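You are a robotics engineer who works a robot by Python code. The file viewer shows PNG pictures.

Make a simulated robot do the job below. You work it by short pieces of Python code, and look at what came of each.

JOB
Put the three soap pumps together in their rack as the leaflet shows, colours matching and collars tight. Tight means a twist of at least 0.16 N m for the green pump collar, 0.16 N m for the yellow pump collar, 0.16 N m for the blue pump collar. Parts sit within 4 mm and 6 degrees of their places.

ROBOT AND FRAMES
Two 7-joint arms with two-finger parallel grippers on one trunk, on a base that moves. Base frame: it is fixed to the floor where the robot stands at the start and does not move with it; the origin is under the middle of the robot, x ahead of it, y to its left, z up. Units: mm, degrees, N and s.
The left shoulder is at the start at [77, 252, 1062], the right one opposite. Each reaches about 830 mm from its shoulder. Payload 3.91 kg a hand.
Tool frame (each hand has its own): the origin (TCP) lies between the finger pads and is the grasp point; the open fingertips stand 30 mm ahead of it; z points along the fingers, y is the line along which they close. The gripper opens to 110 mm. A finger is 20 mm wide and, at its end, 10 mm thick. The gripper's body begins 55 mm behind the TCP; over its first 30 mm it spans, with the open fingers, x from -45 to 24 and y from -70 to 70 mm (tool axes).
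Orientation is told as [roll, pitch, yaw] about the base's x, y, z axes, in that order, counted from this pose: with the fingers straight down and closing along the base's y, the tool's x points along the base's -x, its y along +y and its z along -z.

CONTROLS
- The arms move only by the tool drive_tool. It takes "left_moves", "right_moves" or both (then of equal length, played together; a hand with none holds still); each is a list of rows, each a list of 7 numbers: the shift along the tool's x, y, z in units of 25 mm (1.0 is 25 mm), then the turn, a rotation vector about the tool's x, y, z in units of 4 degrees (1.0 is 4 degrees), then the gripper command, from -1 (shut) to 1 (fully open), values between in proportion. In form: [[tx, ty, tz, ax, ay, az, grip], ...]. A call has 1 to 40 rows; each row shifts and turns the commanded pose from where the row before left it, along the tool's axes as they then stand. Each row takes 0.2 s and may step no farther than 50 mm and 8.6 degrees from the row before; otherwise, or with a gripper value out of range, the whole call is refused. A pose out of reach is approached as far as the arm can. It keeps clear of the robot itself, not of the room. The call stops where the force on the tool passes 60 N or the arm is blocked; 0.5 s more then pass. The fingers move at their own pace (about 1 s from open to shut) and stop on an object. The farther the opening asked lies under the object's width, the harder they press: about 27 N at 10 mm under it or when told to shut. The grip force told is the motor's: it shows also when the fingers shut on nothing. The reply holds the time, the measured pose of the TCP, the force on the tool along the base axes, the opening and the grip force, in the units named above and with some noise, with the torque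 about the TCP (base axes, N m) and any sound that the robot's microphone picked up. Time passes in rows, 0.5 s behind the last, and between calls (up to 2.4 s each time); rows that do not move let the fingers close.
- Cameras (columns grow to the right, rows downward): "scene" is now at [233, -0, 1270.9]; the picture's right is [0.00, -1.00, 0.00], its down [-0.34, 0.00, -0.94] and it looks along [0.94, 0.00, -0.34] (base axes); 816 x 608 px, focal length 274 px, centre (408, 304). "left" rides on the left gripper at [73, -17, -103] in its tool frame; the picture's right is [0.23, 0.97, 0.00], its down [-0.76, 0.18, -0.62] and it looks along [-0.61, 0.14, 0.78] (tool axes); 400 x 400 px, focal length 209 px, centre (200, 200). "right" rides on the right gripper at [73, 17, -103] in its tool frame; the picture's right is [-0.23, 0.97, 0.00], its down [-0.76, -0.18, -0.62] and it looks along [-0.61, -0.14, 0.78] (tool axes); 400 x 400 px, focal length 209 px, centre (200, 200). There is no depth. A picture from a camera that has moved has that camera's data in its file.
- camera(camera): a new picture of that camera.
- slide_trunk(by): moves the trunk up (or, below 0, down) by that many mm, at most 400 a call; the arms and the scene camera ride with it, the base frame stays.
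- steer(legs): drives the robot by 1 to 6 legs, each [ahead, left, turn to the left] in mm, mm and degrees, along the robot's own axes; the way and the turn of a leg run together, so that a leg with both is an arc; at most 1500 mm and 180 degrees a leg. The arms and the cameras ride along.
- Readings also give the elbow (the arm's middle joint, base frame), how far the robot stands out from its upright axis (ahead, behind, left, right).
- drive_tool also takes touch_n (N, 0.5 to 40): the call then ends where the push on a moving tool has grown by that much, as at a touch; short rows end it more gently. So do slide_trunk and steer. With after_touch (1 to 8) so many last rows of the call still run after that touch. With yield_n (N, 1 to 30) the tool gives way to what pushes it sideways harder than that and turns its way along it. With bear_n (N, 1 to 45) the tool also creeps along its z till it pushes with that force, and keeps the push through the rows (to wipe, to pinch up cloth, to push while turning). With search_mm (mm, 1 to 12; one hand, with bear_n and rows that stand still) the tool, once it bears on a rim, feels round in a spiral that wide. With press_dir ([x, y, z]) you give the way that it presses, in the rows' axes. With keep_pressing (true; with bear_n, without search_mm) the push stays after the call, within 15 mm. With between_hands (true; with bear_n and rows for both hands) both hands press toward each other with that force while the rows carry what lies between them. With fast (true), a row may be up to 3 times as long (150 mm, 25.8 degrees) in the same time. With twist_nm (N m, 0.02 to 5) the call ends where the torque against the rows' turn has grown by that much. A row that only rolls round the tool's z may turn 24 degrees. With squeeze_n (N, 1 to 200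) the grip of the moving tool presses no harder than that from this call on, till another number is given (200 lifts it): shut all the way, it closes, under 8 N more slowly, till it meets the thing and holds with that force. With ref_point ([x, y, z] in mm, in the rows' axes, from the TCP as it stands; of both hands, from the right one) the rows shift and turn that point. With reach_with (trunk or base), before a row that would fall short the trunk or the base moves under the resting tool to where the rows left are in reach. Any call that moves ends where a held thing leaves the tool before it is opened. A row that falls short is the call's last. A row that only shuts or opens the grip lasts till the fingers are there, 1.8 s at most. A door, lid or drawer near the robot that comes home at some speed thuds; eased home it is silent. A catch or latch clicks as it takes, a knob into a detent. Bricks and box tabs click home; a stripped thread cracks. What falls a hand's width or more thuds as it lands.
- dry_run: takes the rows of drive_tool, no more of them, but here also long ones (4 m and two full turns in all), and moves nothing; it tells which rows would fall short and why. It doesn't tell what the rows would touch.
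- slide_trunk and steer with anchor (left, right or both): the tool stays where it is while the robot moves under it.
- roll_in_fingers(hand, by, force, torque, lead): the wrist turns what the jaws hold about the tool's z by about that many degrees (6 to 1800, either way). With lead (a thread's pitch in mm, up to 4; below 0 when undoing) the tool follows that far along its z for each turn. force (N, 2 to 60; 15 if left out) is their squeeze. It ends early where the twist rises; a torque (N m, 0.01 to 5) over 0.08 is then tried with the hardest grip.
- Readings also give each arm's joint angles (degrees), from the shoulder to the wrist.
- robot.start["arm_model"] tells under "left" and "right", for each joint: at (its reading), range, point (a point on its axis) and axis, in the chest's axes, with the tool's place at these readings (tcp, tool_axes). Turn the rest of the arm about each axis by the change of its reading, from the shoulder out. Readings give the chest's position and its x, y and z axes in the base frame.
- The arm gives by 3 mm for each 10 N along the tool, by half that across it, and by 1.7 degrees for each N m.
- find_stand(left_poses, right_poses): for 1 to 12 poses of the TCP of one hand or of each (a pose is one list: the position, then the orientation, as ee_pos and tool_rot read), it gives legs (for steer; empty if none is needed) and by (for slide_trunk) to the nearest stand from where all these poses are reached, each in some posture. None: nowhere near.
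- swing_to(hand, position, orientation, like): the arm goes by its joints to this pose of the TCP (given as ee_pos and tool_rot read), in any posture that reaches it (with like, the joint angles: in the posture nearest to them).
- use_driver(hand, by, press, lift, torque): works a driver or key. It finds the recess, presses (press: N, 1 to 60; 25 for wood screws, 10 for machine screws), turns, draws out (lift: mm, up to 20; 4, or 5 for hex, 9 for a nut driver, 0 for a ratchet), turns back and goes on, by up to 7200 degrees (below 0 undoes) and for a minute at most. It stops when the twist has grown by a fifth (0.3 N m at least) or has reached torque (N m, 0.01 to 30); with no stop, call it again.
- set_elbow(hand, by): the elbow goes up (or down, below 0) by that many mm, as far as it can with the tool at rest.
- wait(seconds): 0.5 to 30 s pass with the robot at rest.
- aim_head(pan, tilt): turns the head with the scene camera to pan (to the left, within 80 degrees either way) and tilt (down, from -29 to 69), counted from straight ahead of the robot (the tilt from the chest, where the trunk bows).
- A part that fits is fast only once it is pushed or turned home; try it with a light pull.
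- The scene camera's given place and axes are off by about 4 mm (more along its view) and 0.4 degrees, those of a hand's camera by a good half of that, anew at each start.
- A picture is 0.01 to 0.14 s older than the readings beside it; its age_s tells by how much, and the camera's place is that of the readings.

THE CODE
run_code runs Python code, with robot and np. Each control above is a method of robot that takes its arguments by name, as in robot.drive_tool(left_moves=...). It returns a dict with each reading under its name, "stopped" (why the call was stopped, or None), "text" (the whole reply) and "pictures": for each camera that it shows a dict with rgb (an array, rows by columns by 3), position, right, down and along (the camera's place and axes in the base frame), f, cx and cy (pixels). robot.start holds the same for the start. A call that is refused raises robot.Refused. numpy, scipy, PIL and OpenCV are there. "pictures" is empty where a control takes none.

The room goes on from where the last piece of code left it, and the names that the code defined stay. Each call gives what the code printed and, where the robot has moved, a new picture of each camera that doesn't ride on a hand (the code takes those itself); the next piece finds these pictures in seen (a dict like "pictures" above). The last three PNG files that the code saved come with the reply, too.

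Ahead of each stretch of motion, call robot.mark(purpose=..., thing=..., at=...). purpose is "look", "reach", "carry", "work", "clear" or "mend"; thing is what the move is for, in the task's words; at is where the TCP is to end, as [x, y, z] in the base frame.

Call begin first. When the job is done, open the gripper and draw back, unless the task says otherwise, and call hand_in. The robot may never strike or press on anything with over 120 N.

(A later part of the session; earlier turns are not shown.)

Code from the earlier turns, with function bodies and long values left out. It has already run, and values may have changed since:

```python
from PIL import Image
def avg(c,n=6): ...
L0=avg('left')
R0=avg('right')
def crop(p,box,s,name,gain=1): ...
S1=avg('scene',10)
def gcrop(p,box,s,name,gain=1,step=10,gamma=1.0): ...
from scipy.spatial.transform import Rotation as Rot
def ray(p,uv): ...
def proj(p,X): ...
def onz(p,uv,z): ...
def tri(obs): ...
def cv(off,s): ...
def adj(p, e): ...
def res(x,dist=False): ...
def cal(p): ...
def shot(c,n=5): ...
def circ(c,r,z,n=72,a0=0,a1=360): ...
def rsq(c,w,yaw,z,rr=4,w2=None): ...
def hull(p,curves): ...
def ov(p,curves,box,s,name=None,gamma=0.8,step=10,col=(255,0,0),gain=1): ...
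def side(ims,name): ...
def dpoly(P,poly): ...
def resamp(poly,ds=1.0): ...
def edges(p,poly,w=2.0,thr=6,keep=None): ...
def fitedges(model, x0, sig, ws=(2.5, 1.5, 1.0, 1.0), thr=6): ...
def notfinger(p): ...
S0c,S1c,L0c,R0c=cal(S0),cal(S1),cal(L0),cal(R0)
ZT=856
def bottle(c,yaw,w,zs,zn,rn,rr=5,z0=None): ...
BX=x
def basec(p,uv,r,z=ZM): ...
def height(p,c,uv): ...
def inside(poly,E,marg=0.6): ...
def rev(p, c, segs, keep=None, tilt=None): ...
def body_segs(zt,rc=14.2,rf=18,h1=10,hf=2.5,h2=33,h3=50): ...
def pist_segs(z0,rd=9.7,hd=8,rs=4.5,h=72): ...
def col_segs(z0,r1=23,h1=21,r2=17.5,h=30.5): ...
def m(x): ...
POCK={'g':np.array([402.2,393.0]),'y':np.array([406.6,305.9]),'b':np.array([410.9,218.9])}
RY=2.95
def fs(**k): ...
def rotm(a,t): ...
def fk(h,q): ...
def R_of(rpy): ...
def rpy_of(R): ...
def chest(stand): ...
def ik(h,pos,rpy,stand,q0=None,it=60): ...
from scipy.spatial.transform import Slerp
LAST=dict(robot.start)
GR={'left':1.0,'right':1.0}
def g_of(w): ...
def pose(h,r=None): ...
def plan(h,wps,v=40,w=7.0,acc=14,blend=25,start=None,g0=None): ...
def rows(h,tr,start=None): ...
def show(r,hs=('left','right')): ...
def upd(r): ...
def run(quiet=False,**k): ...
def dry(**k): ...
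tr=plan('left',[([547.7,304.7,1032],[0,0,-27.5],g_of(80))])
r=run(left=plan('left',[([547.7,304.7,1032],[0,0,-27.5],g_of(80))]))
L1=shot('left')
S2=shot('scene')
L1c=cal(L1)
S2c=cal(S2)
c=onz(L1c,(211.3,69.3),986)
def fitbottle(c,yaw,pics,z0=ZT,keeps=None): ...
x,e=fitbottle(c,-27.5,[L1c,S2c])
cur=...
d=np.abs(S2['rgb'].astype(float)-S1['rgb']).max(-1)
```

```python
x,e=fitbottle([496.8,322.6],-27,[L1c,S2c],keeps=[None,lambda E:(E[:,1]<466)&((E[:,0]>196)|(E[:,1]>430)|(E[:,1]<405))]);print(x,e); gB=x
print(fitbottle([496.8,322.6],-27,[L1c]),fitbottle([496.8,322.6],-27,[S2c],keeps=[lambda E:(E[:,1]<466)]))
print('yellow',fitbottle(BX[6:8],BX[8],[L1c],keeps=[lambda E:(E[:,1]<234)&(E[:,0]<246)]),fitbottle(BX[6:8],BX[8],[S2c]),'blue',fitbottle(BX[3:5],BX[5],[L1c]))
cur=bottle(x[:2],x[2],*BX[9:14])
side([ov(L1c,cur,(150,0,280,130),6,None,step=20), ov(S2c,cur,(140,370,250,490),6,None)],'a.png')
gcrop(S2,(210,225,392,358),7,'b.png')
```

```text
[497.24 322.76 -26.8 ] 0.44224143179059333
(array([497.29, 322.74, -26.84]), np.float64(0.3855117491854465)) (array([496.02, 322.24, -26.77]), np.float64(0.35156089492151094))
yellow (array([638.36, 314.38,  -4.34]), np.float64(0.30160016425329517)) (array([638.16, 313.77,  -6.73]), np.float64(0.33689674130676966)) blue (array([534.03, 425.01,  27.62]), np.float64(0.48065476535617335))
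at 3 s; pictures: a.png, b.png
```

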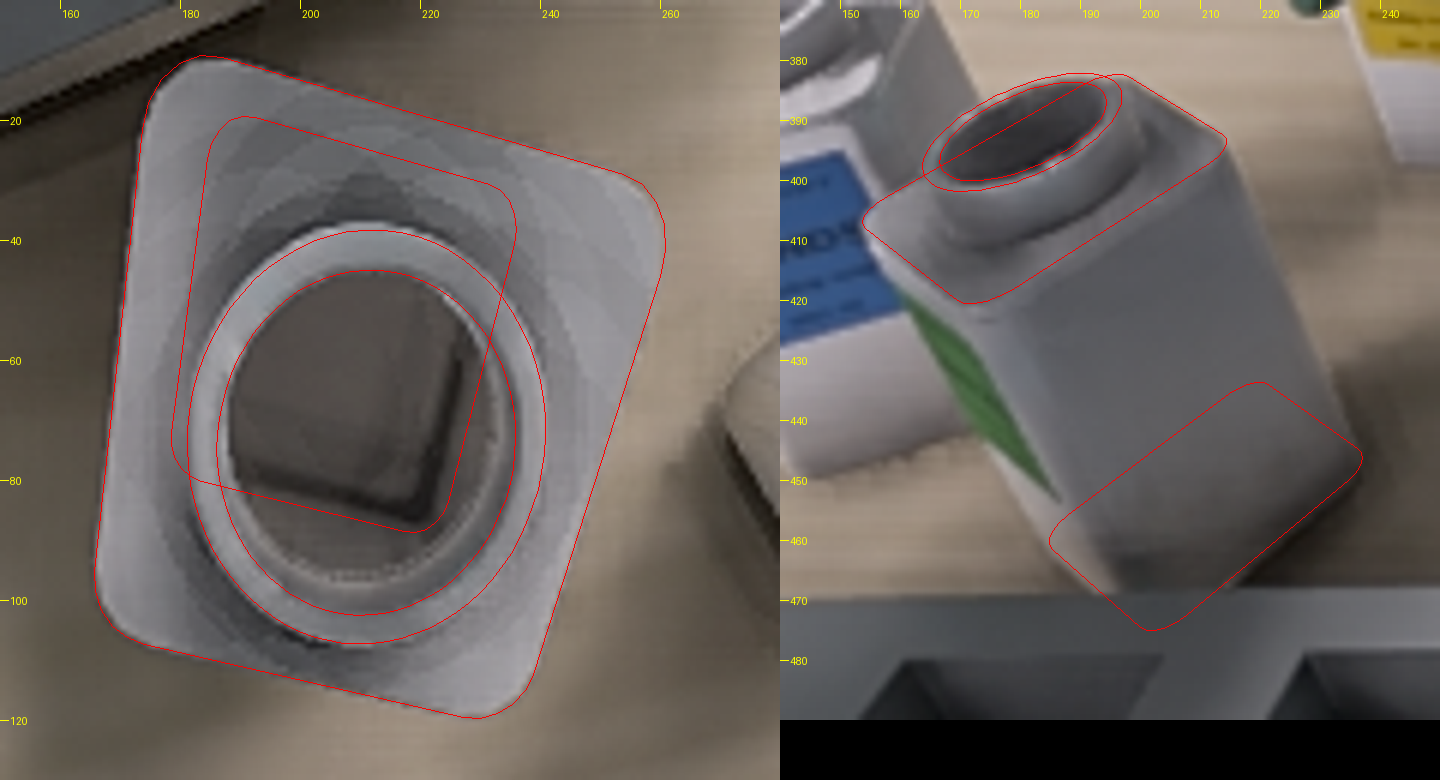

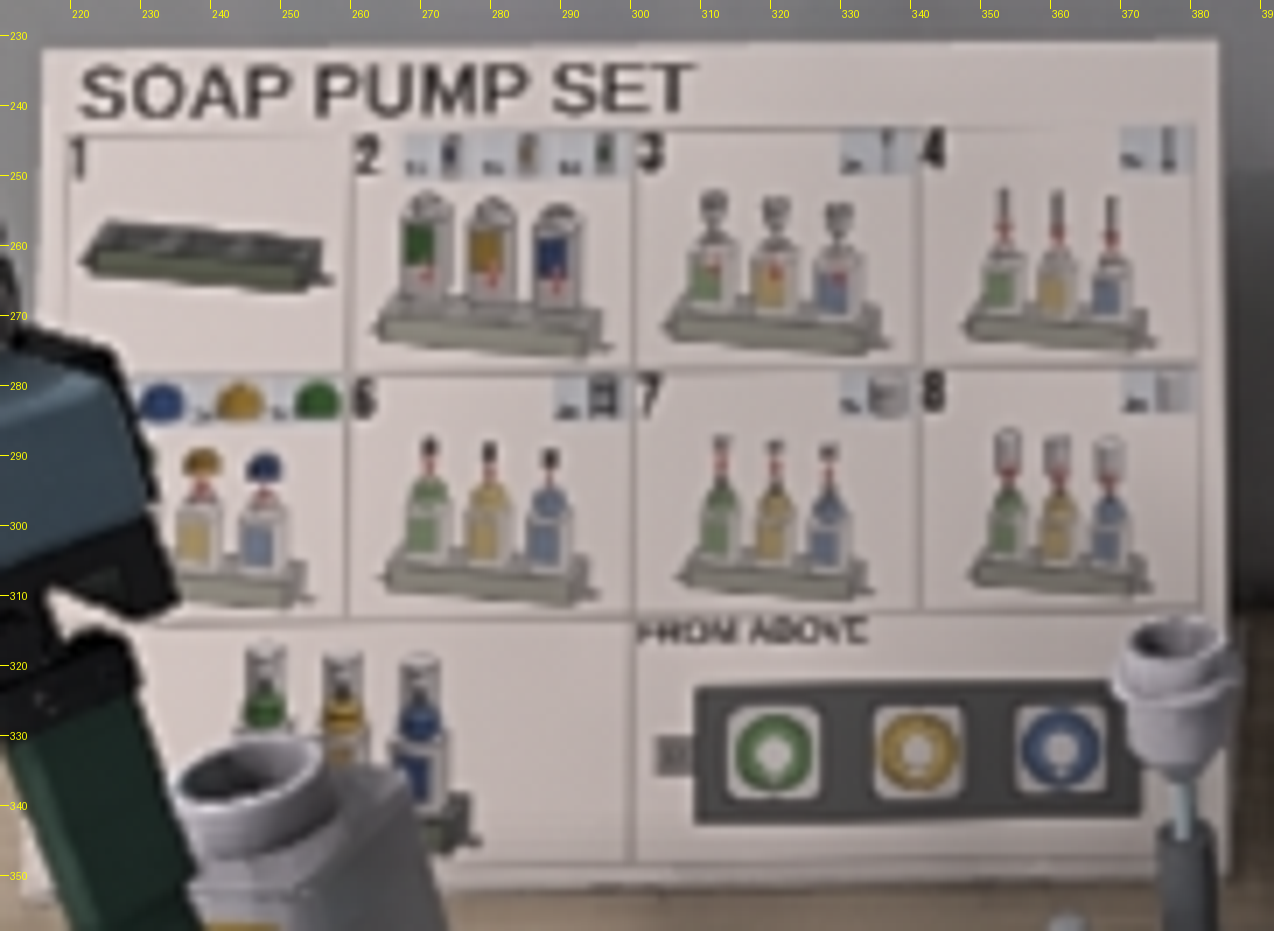

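```python
robot.mark(purpose='reach',thing='green bottle',at=[497.2,322.7,957])
r=run(left=plan('left',[([497.2,322.7,1018],[0,0,-26.8],g_of(74)),([497.2,322.7,957],None,None)],blend=15))
L2=shot('left'); L2c=cal(L2)
print(L2['position'],pose('left')[1].T@(L2['position']-pose('left')[0]))
cur=bottle(gB[:2],gB[2],*BX[9:14])
for k in POCK: cur.append(rsq(POCK[k],57,RY,892.5,0.1))
ov(L2c,cur,(0,0,400,280),3.5,'a.png',step=20)
```

```text
L t 4.7 [496.6, 324.1, 956.8] [0.0, 0.2, -27.0] F [-0.7, 0.4, 1.0] T [0.01, 0.0, 0.04] w 74.2 gf 0.0 q [131.6, 59.7, -87.7, 106.1, 97.4, -98.8, 20.0]
   >> None ["left joints allow a turn about the tool's z of: [190.0, -150.0]"]
   err [-0.6  1.4 -0.2] [ 0.09  0.18 -0.2 ] rows 6
[ 422.8  339.8 1060.2] [  73.24  -19.52 -103.14]
at 5 s; pictures: scene, a.png
```

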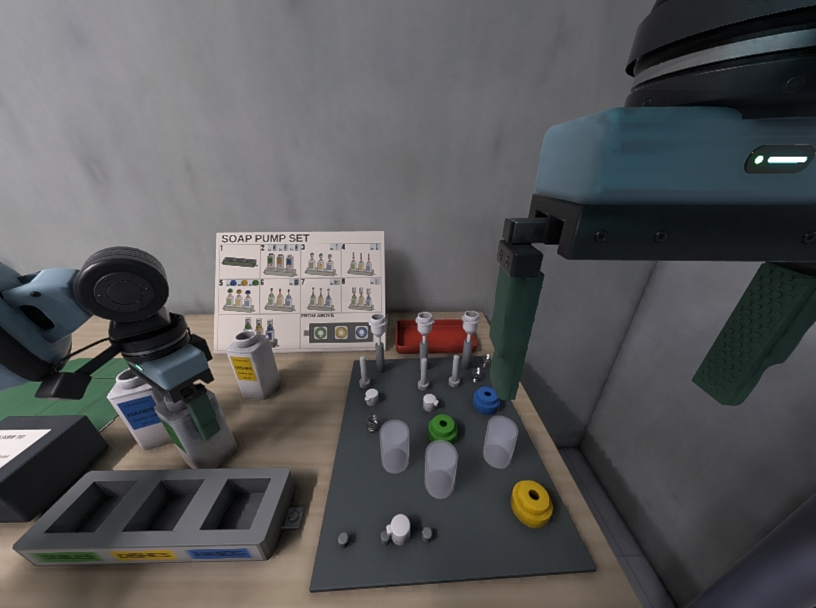

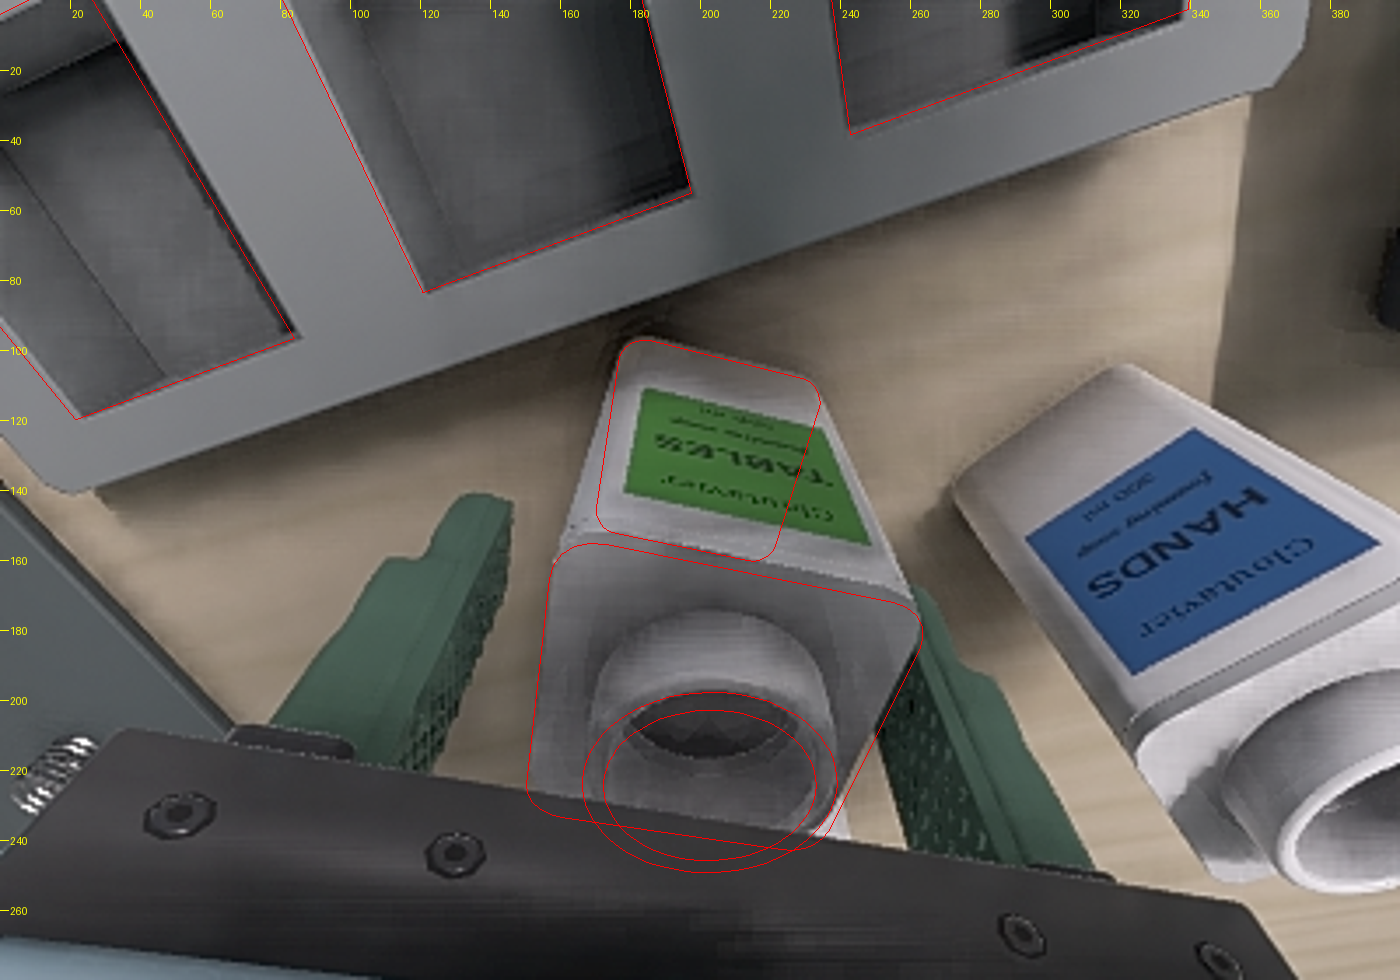

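```python
def camM(p):
    M=np.stack([p['right'],p['down'],p['along']],1);U,_,Vt=np.linalg.svd(M);return U@Vt
MNT={}
for h,p in (('left',L0),('right',R0)):
    t,R=pose(h,robot.start); MNT[h]=(R.T@(p['position']-t),R.T@camM(p)); print(h,MNT[h][0],MNT[h][1].round(3))
def tcp_of(p,h=None):
    h=h or p['cam']; R=camM(p)@MNT[h][1].T; return p['position']-R@MNT[h][0],R
for p in (L1,L2):
    t,R=tcp_of(p);print(t,rpy_of(R))
for i in range(4):
    q=robot.camera(camera='left'); t,R=tcp_of(q['pictures']['left'],'left'); print(q['taken'],t,rpy_of(R))
print(q['text'])
t,R=tcp_of(shot('right',1));print(t,rpy_of(R))
```

```text
left [  73.77  -17.73 -103.6 ] [[ 0.23 -0.76 -0.61]
 [ 0.97  0.18  0.14]
 [-0.   -0.62  0.78]]
right [  72.43   16.57 -102.6 ] [[-0.23 -0.76 -0.61]
 [ 0.97 -0.18 -0.14]
 [ 0.   -0.62  0.78]]
[ 548.83  302.93 1030.4 ] [ -0.06  -0.01 -27.68]
[496.36 322.14 956.44] [  0.09   0.14 -27.17]
 [496.36 322.14 956.44] [  0.09   0.14 -27.17]
 [496.36 322.14 956.44] [  0.09   0.14 -27.17]
 [496.36 322.14 956.44] [  0.09   0.14 -27.17]
 [496.36 322.14 956.44] [  0.09   0.14 -27.17]
taken
[ 348.8  -109.81 1175.6 ] [ 0.    0.   -0.11]
at 5 s; pictures: none, as the robot has not moved
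```

```python
def grip(h,g,n=1,**k):
    r=upd(robot.drive_tool(**{h+'_moves':[[0,0,0,0,0,0,g]]*n},**k)); GR[h]=g; show(r,[h]); return r
r=grip('left',-1)
L3=shot('left'); L3c=cal(L3); t,R=tcp_of(L3); print(t,rpy_of(R))
x,e=fitbottle(gB[:2],gB[2],[L3c],keeps=[lambda E,k=notfinger(L3c):(E[:,1]<200)&k(E)]); print(x,e)
cur=bottle(x[:2],x[2],*BX[9:14])
for k in POCK: cur.append(rsq(POCK[k],57,RY,892.5,0.1))
ov(L3c,cur,(110,80,300,260),6,'a.png',step=20)
```

```text
L t 5.6 [496.6, 324.1, 956.8] [0.0, 0.1, -27.0] F [0.3, 0.8, 0.2] T [0.01, 0.01, 0.01] w 55.6 gf 26.6 q [131.6, 59.8, -87.7, 106.1, 97.4, -98.8, 20.0]
   >> None ["left joints allow a turn about the tool's z of: [190.0, -150.0]"]
[496.39 322.23 956.46] [  0.08   0.13 -27.17]
[495.19 320.96 -27.39] 0.21973599037695513
at 6 s; pictures: scene, a.png
```

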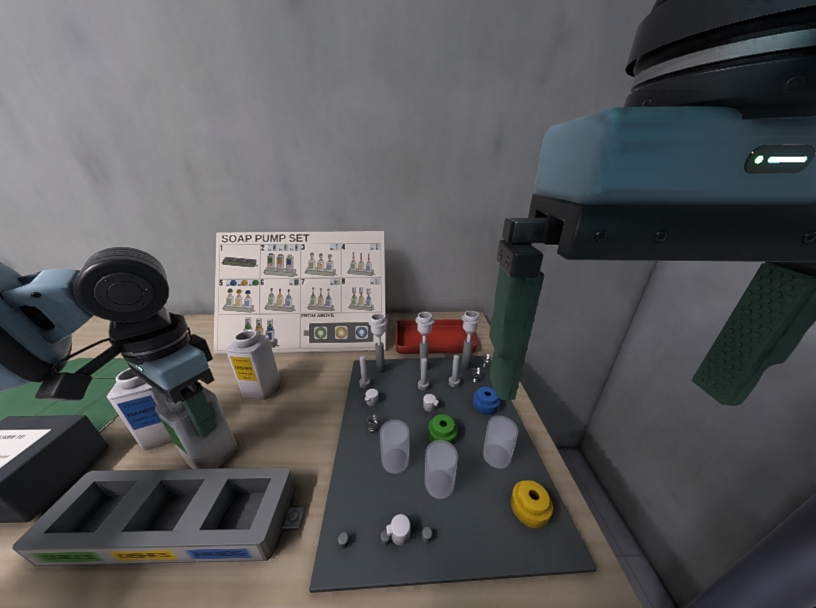

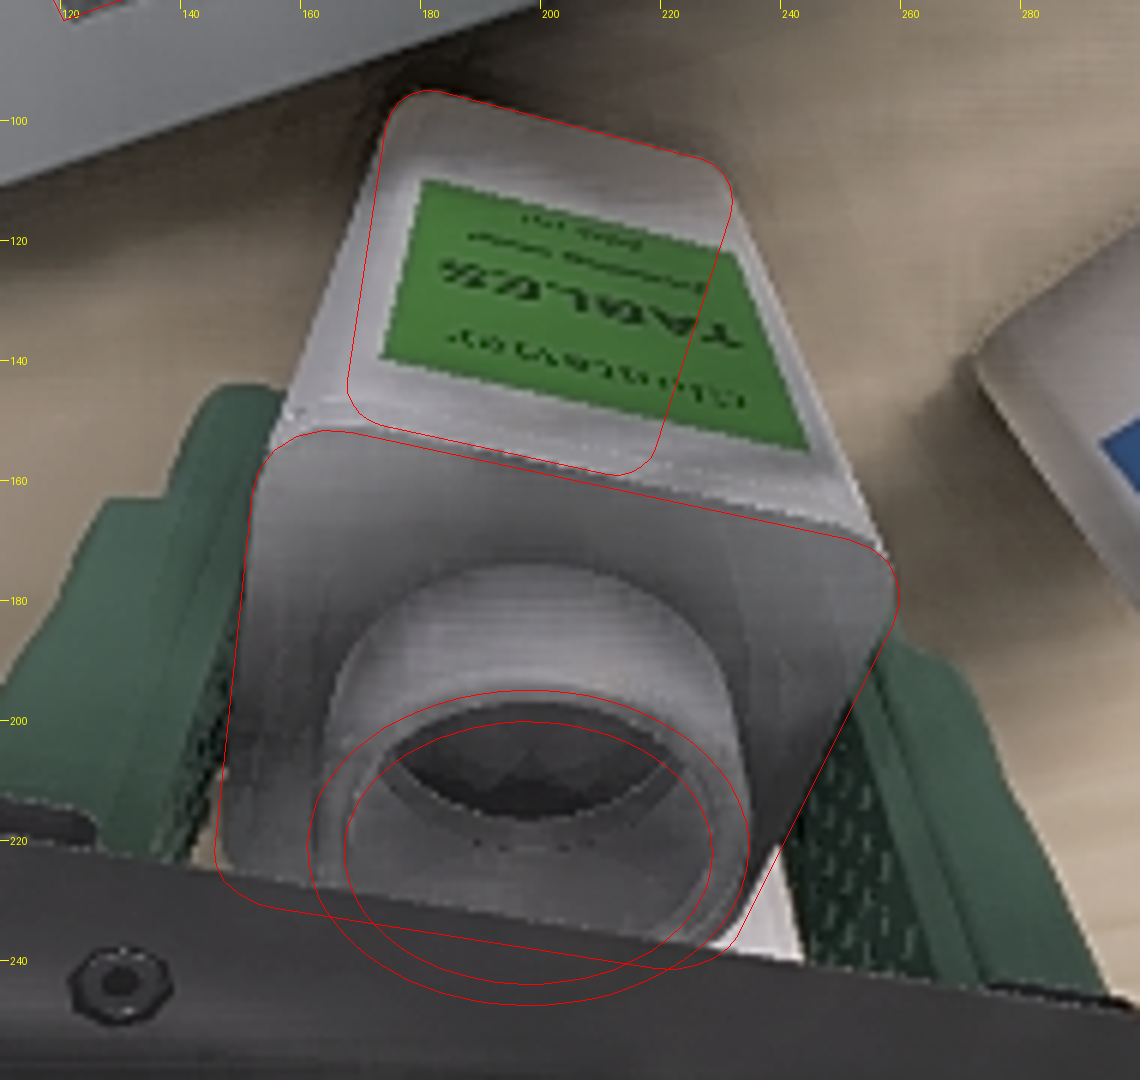

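```python
MNT['left']=(np.array([73.1,-17.15,-103.1]),MNT['left'][1]); MNT['right']=(np.array([73.1,17.15,-103.1]),MNT['right'][1])
def pose(h,r=None):
    if r is not None: return np.array(r[h+'_ee_pos'],float),R_of(r[h+'_tool_rot'])
    return tcp_of(robot.camera(camera=h)['pictures'][h],h)
def pockets(x):
    a=np.radians(x[2]);d=np.array([-np.sin(a),np.cos(a)])*x[3]
    return {'g':x[:2]+d,'y':x[:2].copy(),'b':x[:2]-d}
def clipc(p,c):
    c=np.array(c); 
    return c
def fitrack(pics,x0,sig,keeps=None,which='gyb'):
    def m(x):
        out=[]
        for i,p in enumerate(pics):
            for k,c in pockets(x).items():
                if k in which: out.append((p,proj(p,rsq(c,x[4],x[2],x[5],0.1)),keeps[i] if keeps else None))
        return out
    x,Es,e=fitedges(m,x0,sig,ws=(2,1.5,1,1),thr=5); return x,e
x0=np.array([406.6,305.9,2.95,87.15,57,892.5])
for n,p in (('S1',S1c),('L0',L0c),('L3',L3c)): print(n,*fitrack([p],x0,[3,3,2,.01,1,.01]))
XR,e=fitrack([S1c,L0c,L3c,L1c],x0,[3,3,2,1,1,2]); print(XR,e)
t,R=tcp_of(L3); OFF=R.T@(np.r_[495.19,320.96,ZT]-t); dyaw=-27.39-rpy_of(R)[2]; print(OFF,dyaw)
POCK=pockets(XR); RY=XR[2]
Rt=R_of([rpy_of(R)[0],rpy_of(R)[1],RY-dyaw]); tgt=np.r_[POCK['g'],899]-Rt@OFF; print(tgt)
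robot.mark(purpose='carry',thing='green bottle',at=list(tgt-[0,0,40]))
r=run(left=plan('left',[(t+[0,0,52],R),(tgt+[0,0,9],Rt),(tgt,Rt)],v=35,blend=14))
L4=shot('left'); L4c=cal(L4); t,R=tcp_of(L4); b=t+R@OFF; print(b,rpy_of(R)[2]+dyaw)
cur=bottle(b[:2],rpy_of(R)[2]+dyaw,BX[9],BX[10]+b[2]-ZT,BX[11]+b[2]-ZT,*BX[12:14],z0=b[2])
for k in POCK: cur.append(rsq(POCK[k],XR[4],RY,XR[5],0.1))
ov(L4c,cur,(60,60,300,260),6,'a.png',step=20)
```

```text
S1 [406.58 305.87   2.77  87.15  57.13 892.5 ] 0.13134033102329437
L0 [406.76 305.94   2.82  87.06  57.37 892.5 ] 0.17921072938763266
L3 [406.66 306.58   3.1   86.27  56.89 892.49] 0.29384928725021536
[407.11 306.5    2.69  87.07  57.44 891.44] 0.253656447566723
[ -0.4   -1.24 100.96] -0.22406425251633877
[402.79 394.56 999.96]
L t 7.9 [402.6, 395.4, 1000.7] [0.1, -0.1, 3.3] F [-0.5, -0.3, -0.7] T [-0.02, 0.02, -0.02] w 55.6 gf 26.9 q [136.6, 78.3, -83.3, 118.7, 103.0, -106.9, 45.9]
   >> None ["left joints allow a turn about the tool's z of: [210.0, -120.0]"]
   err [ 1.21  1.08 -0.28] [-0.06 -0.19  0.37] rows 9
[404.58 394.46 898.72] 3.0604179183379387
at 8 s; pictures: scene, a.png
```

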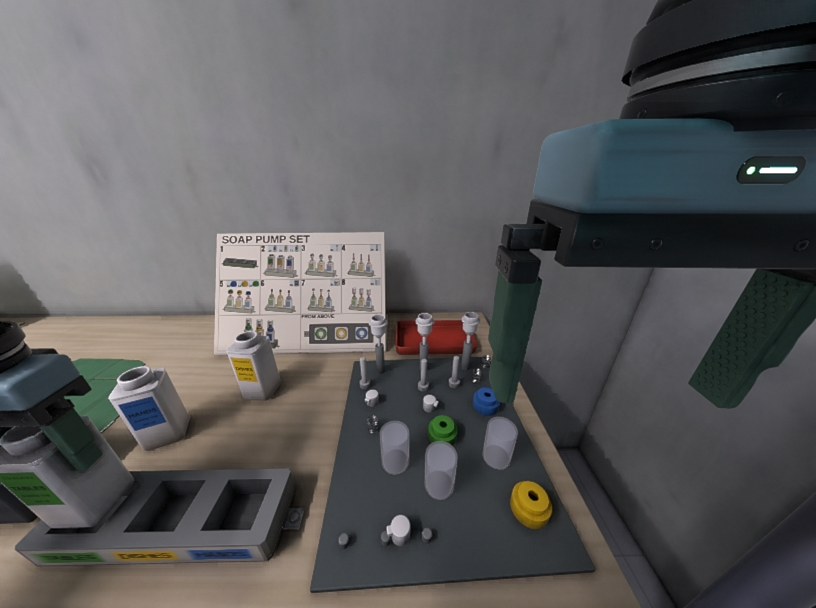

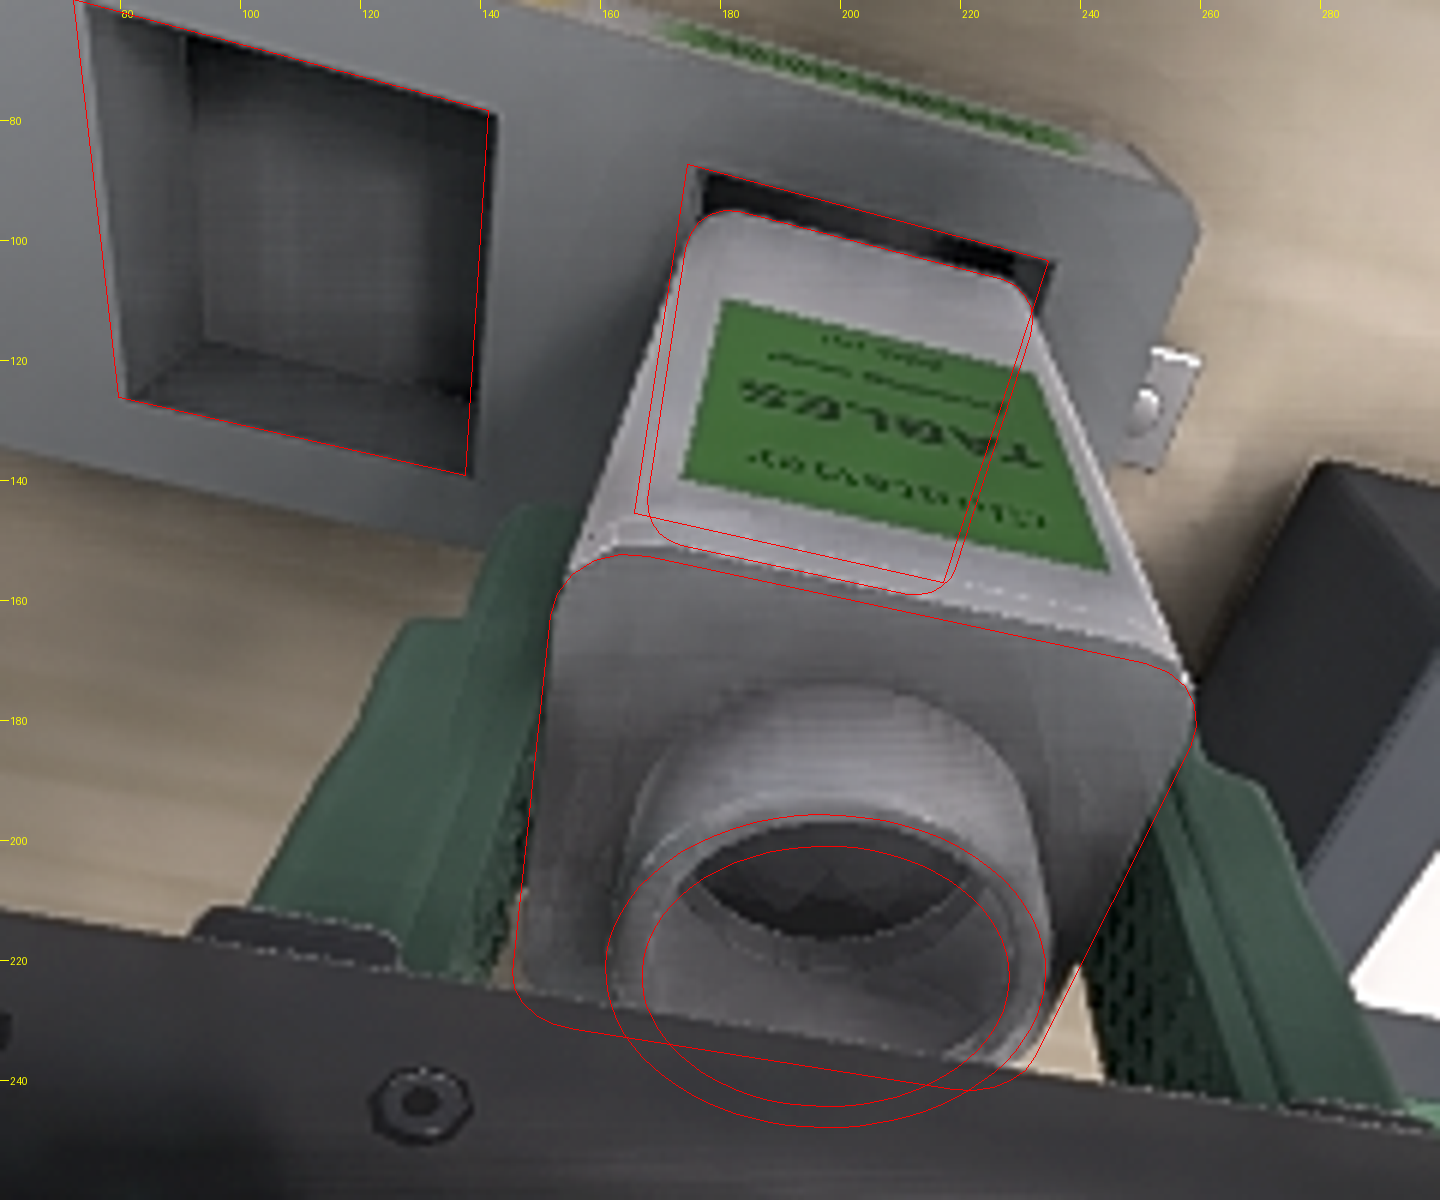

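```python
def rack_rel(pc,b,yaw,which):
    H=hull(pc,bottle(b[:2],yaw,BX[9],BX[10]+b[2]-ZT,BX[11]+b[2]-ZT,*BX[12:14],z0=b[2])); nfk=notfinger(pc)
    k=lambda E:(~inside(H,E,2.0))&nfk(E)&(E[:,1]<205)
    return fitrack([pc],XR,[3,3,2,.01,.5,.01],[k],which)
x,e=rack_rel(L4c,b,3.06,'gy'); print(x,e,pockets(x))
xb,e=fitbottle(b[:2],3.06,[L4c],z0=b[2],keeps=[lambda E,k=notfinger(L4c):(E[:,1]<190)&k(E)]); print(xb,e)
def fitrack2(pc,keep,which):
    return fitrack([pc],XR,[3,3,2,.01,.3,3],[keep],which)
H=hull(L4c,bottle(b[:2],3.06,BX[9],BX[10]+b[2]-ZT,BX[11]+b[2]-ZT,*BX[12:14],z0=b[2]))
print(fitrack2(L4c,lambda E:(~inside(H,E,2.0))&(E[:,1]<145),'gyb'))
```

```text
[407.14 307.98   2.76  87.07  57.42 891.43] 0.1812140724998549 {'g': array([402.95, 394.95]), 'y': array([407.14, 307.98]), 'b': array([411.33, 221.02])}
[404.41 394.63   3.43] 0.24298343478633022
(array([407.15, 307.96,   2.74,  87.07,  57.46, 891.38]), np.float64(0.17734293195311115))
at 8 s; pictures: none, as the robot has not moved
```

```python
def line(p,R,g,pts):
    return [(np.array(q,float),R,g) for q in pts]
def descend(h,d,dz,step=5,first=3,R2=None,**k):
    t,R=pose(h); R2=R if R2 is None else R2; d=np.array([d[0],d[1],0.]); n=int(np.ceil((dz-first)/step))
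    tr=[(t+d*0.999+[0,0,-first],R2,GR[h])]+[(t+d+[0,0,-first-(dz-first)*(i+1)/n],R2,GR[h]) for i in range(n)]
    r=run(**{h:tr},**k); print('   sank',t[2]-pose(h)[0][2]); return r
def rotz(a): return rotm([0,0,1],np.radians(a))
t,R=pose('left')
r=descend('left',[-1.45,0.35],43,R2=rotz(-0.5)@R,touch_n=9)
t,R=pose('left'); print(t+R@OFF)
L5=shot('left'); gcrop(L5,(60,60,300,260),4,'a.png',step=20)
```

```text
L t 10.4 [403.1, 394.4, 963.3] [0.1, -0.1, 2.9] F [0.5, 0.2, 1.0] T [-0.02, 0.01, -0.01] w 55.6 gf 27.1 q [132.0, 80.2, -84.6, 121.3, 99.4, -102.0, 45.0]
   >> stopped in row 9 (left hand): the force on the tool changed by as much as was asked; the commanded pose now lies on the row's line, as far along as the tool got ["left joints allow a turn about the tool's z of: [210.0, -120.0]", "stopped in row 9 (left hand): the force on the tool changed by as much as was asked; the commanded pose now lies on the row's line, as far along as the tool got"]
   err [ 0.55 -0.55  6.32] [-0.05 -0.11 -0.07] rows 9
   sank 36.68117783256423
[403.86 394.16 862.04]
at 10 s; pictures: scene, a.png
```

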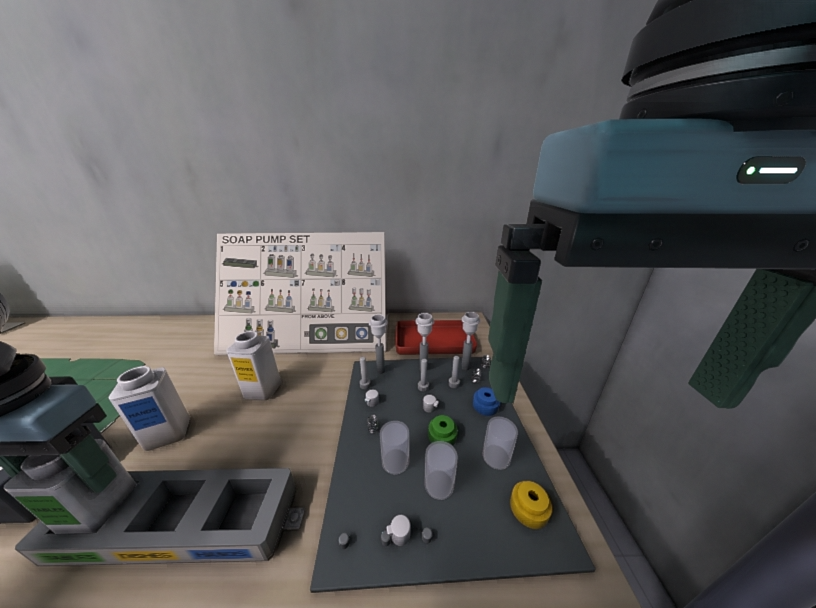

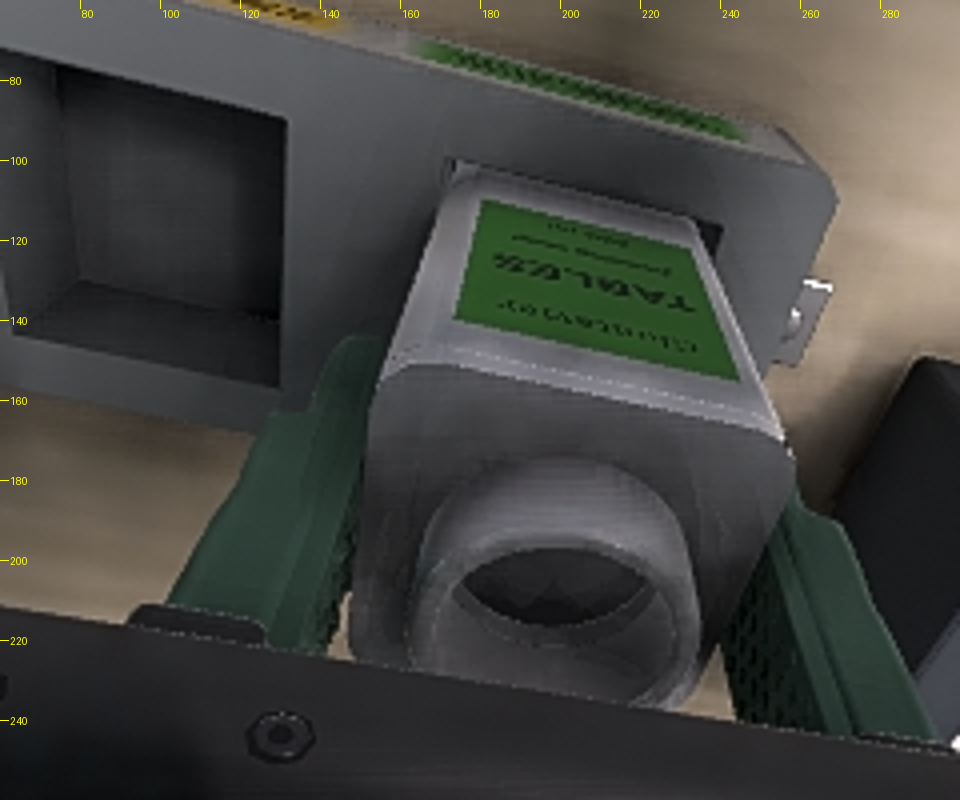

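```python
def release(h,w,**k):
    r=upd(robot.drive_tool(**{h+'_moves':[[0,0,0,0,0,0,g_of(w)]]},**k)); GR[h]=g_of(w); return r
robot.mark(purpose='clear',thing='green bottle',at=[425,395,1020])
release('left',74)
robot.mark(purpose='reach',thing='blue bottle',at=[533,425,957])
t,R=pose('left')
r=run(left=plan('left',[(t+[22,1,55],R),([533,425,1025],[0,0,27])],blend=20))
def look_bottle(c,yaw,name='a.png'):
    L=shot('left'); Lc=cal(L)
    x,e=fitbottle(c,yaw,[Lc]); print('fit',x,e)
    cur=bottle(x[:2],x[2],*BX[9:14])
    ov(Lc,cur,(0,0,400,260),3,name,step=20); return x,Lc
bB,L6c=look_bottle([533,425],27)
```

```text
L t 12.9 [531.8, 426.1, 1025.9] [-0.2, 0.1, 27.2] F [0.4, -0.1, 0.1] T [0.01, 0.0, 0.02] w 74.5 gf 0.0 q [133.1, 61.0, -81.3, 86.2, 94.7, -108.8, 53.5]
   >> None ["left joints allow a turn about the tool's z of: [220.0, -120.0]"]
   err [-2.34  0.84 -0.04] [-0.22 -0.04  0.08] rows 8
fit [535.39 428.39  27.34] 0.37425068815686174
at 13 s; pictures: scene, a.png
```

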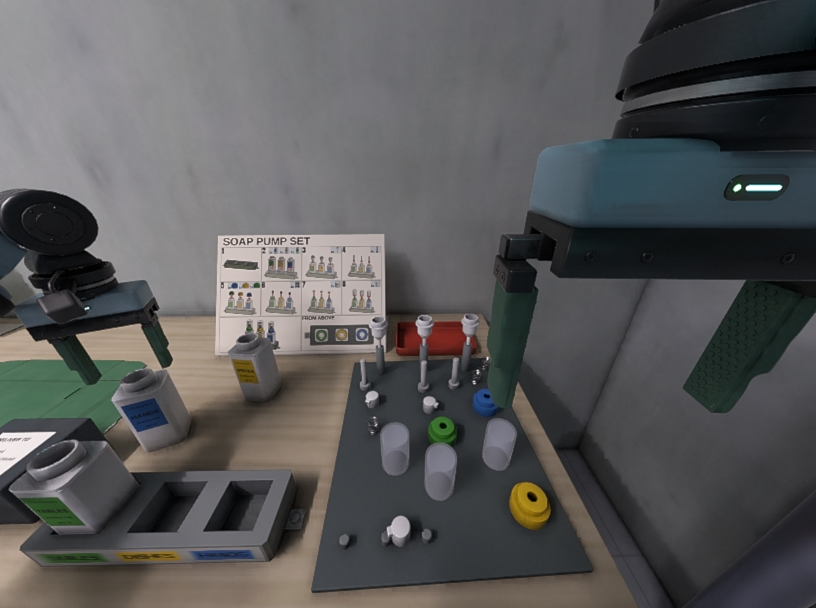

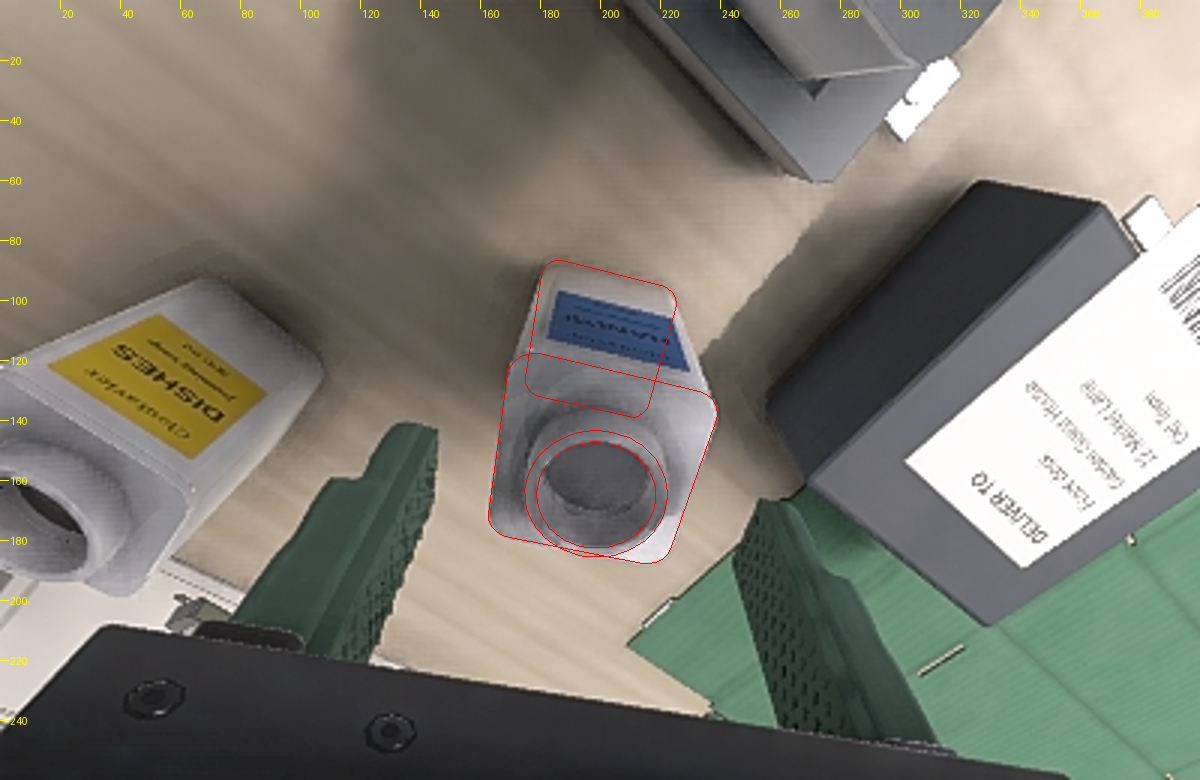

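```python
S3=shot('scene');S3c=cal(S3); print(S3['position'],S3['along'],S1['position'],S1['along'])
print([l for l in LAST['text'].split('\n') if l.startswith(('trunk','robot','chest','head'))])
x,e=fitrack([S3c],XR,[5,5,2,.01,.3,.01],None,'yb'); print(x,e)
x,e=fitrack([S1c],XR,[5,5,2,.01,.3,.01],None,'yb'); print(x,e)
print(fitbottle([533,425],27,[S3c]),fitbottle([533,425],27,[S1c]))
print(fitbottle([638,314],-5,[S3c]),fitbottle([640,317],-5,[L6c]))
cur=bottle(BX[3:5],BX[5],*BX[9:14])+bottle(BX[6:8],BX[8],*BX[9:14])+[rsq(POCK[k],XR[4],RY,XR[5],0.1) for k in POCK]
ov(S3c,cur,(0,320,320,580),4.5,'a.png',step=20)
```

```text
[ 228.7    3.  1270.3] [ 0.89  0.03 -0.45] [ 231.4    3.  1260.1] [ 0.89  0.03 -0.45]
['trunk travel left (down, up): [-330.0, 184.0]', 'robot x, y, heading: [1.1, -2.8, -0.1]', 'chest position: [57.6, -0.7, 1082.8]', 'chest axes: [[0.8512, 0.0, -0.5249], [0.0, 1.0, 0.0], [0.5249, 0.0, 0.8512]]', 'head pan, tilt: [1.8, 26.7]']
[407.1  306.65   2.75  87.24  57.42 891.44] 0.16419831225361714
[407.18 306.6    2.7   87.1   57.35 891.44] 0.15548720393020382
(array([532.27, 425.15,  26.81]), np.float64(0.22419151767935774)) (array([532.14, 424.94,  26.97]), np.float64(0.2869445447509658))
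(array([638.06, 313.22,  -3.17]), np.float64(0.37113837880314193)) (array([641.06, 318.07,  -4.08]), np.float64(0.36061047280463154))
at 13 s; pictures: a.png
```

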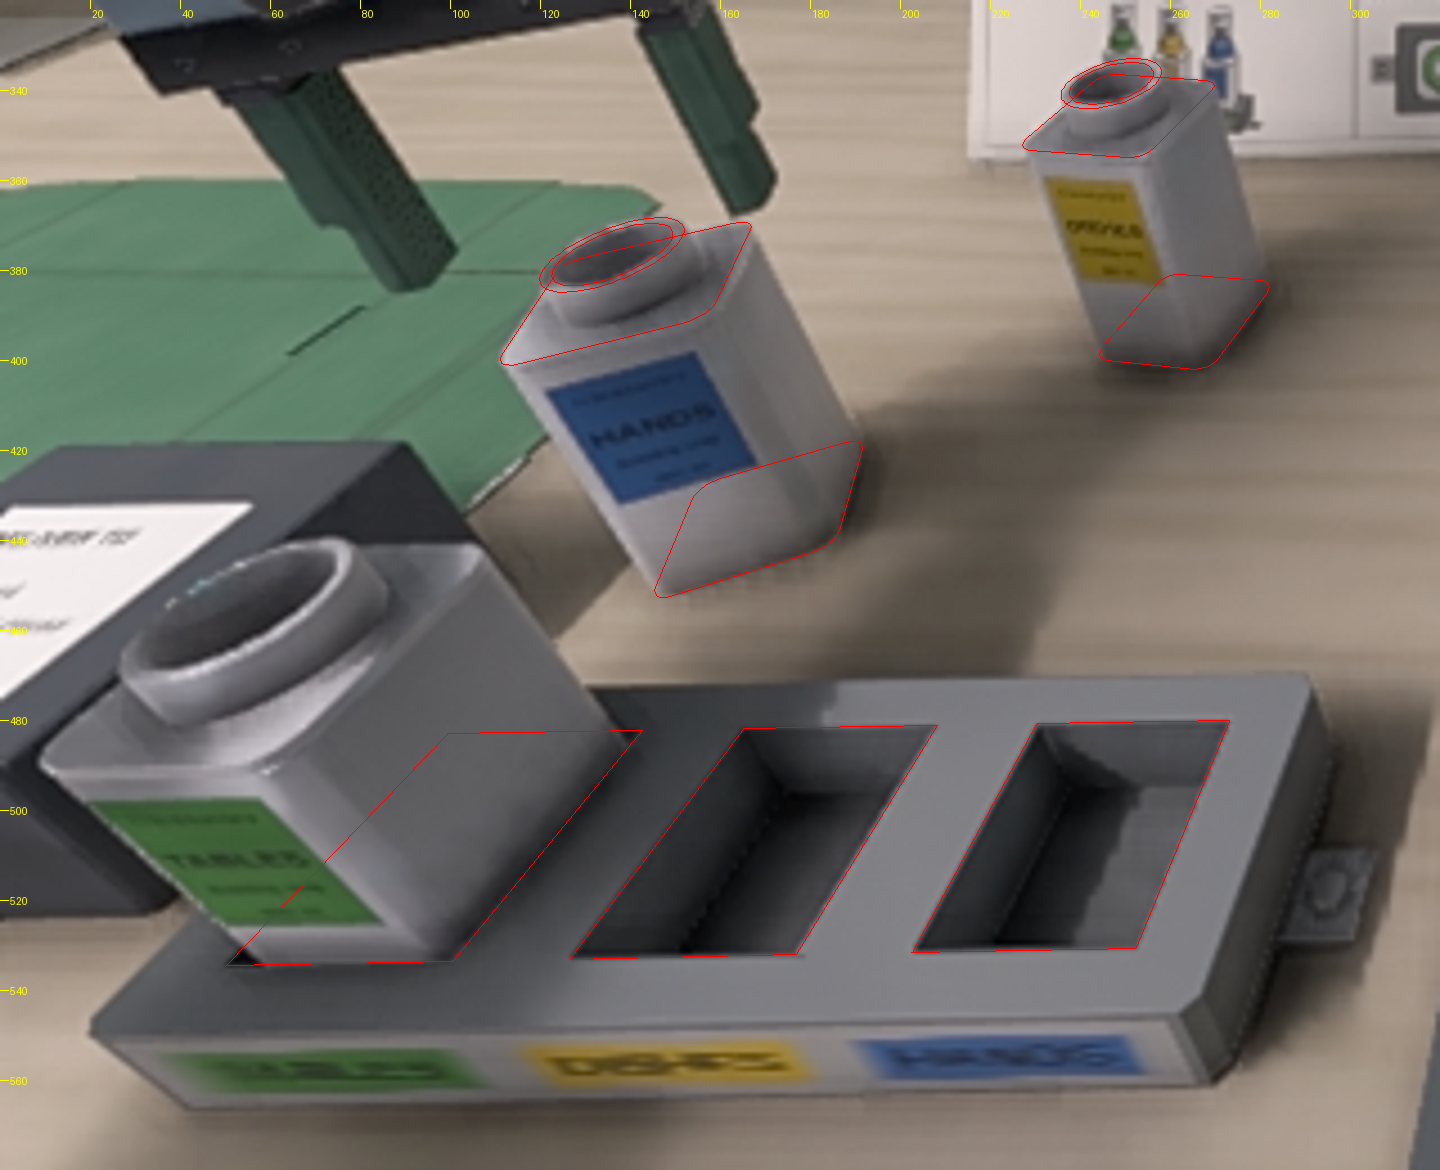

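```python
print(L6c['position'],L6c['age_s'])
bB,L7c=look_bottle([533,425],27); print(L7c['position'],L7c['age_s'],pose('left')[0])
print(np.abs(L7c['rgb'].astype(float)-L6c['rgb']).mean())
# fingertips in the scene picture
t,R=pose('left')
def fingers(t,R,w):
    out=[]
    for s in (1,-1):
        out.append(np.array([t+R@np.array([a,s*(w/2+b),30]) for a,b in [(-10,0),(10,0),(10,10),(-10,10),(-10,0)]]))
        out.append(np.array([t+R@np.array([a,s*w/2,z]) for a,z in [(-10,-30),(-10,30),(10,30),(10,-30)]]))
    return out
ov(S3c,fingers(t,R,74.5),(40,300,200,410),8,'b.png')
ov(L7c,fingers(t,R,74.5),(90,120,310,230),6,'c.png')
```

```text
[ 473.8   377.78 1127.95] 0.112
fit [535.36 428.31  27.03] 0.3776928078883585
[ 473.8   377.78 1127.95] 0.112 [ 530.66  425.84 1024.96]
4.256583333333333
at 13 s; pictures: a.png, b.png, c.png
```

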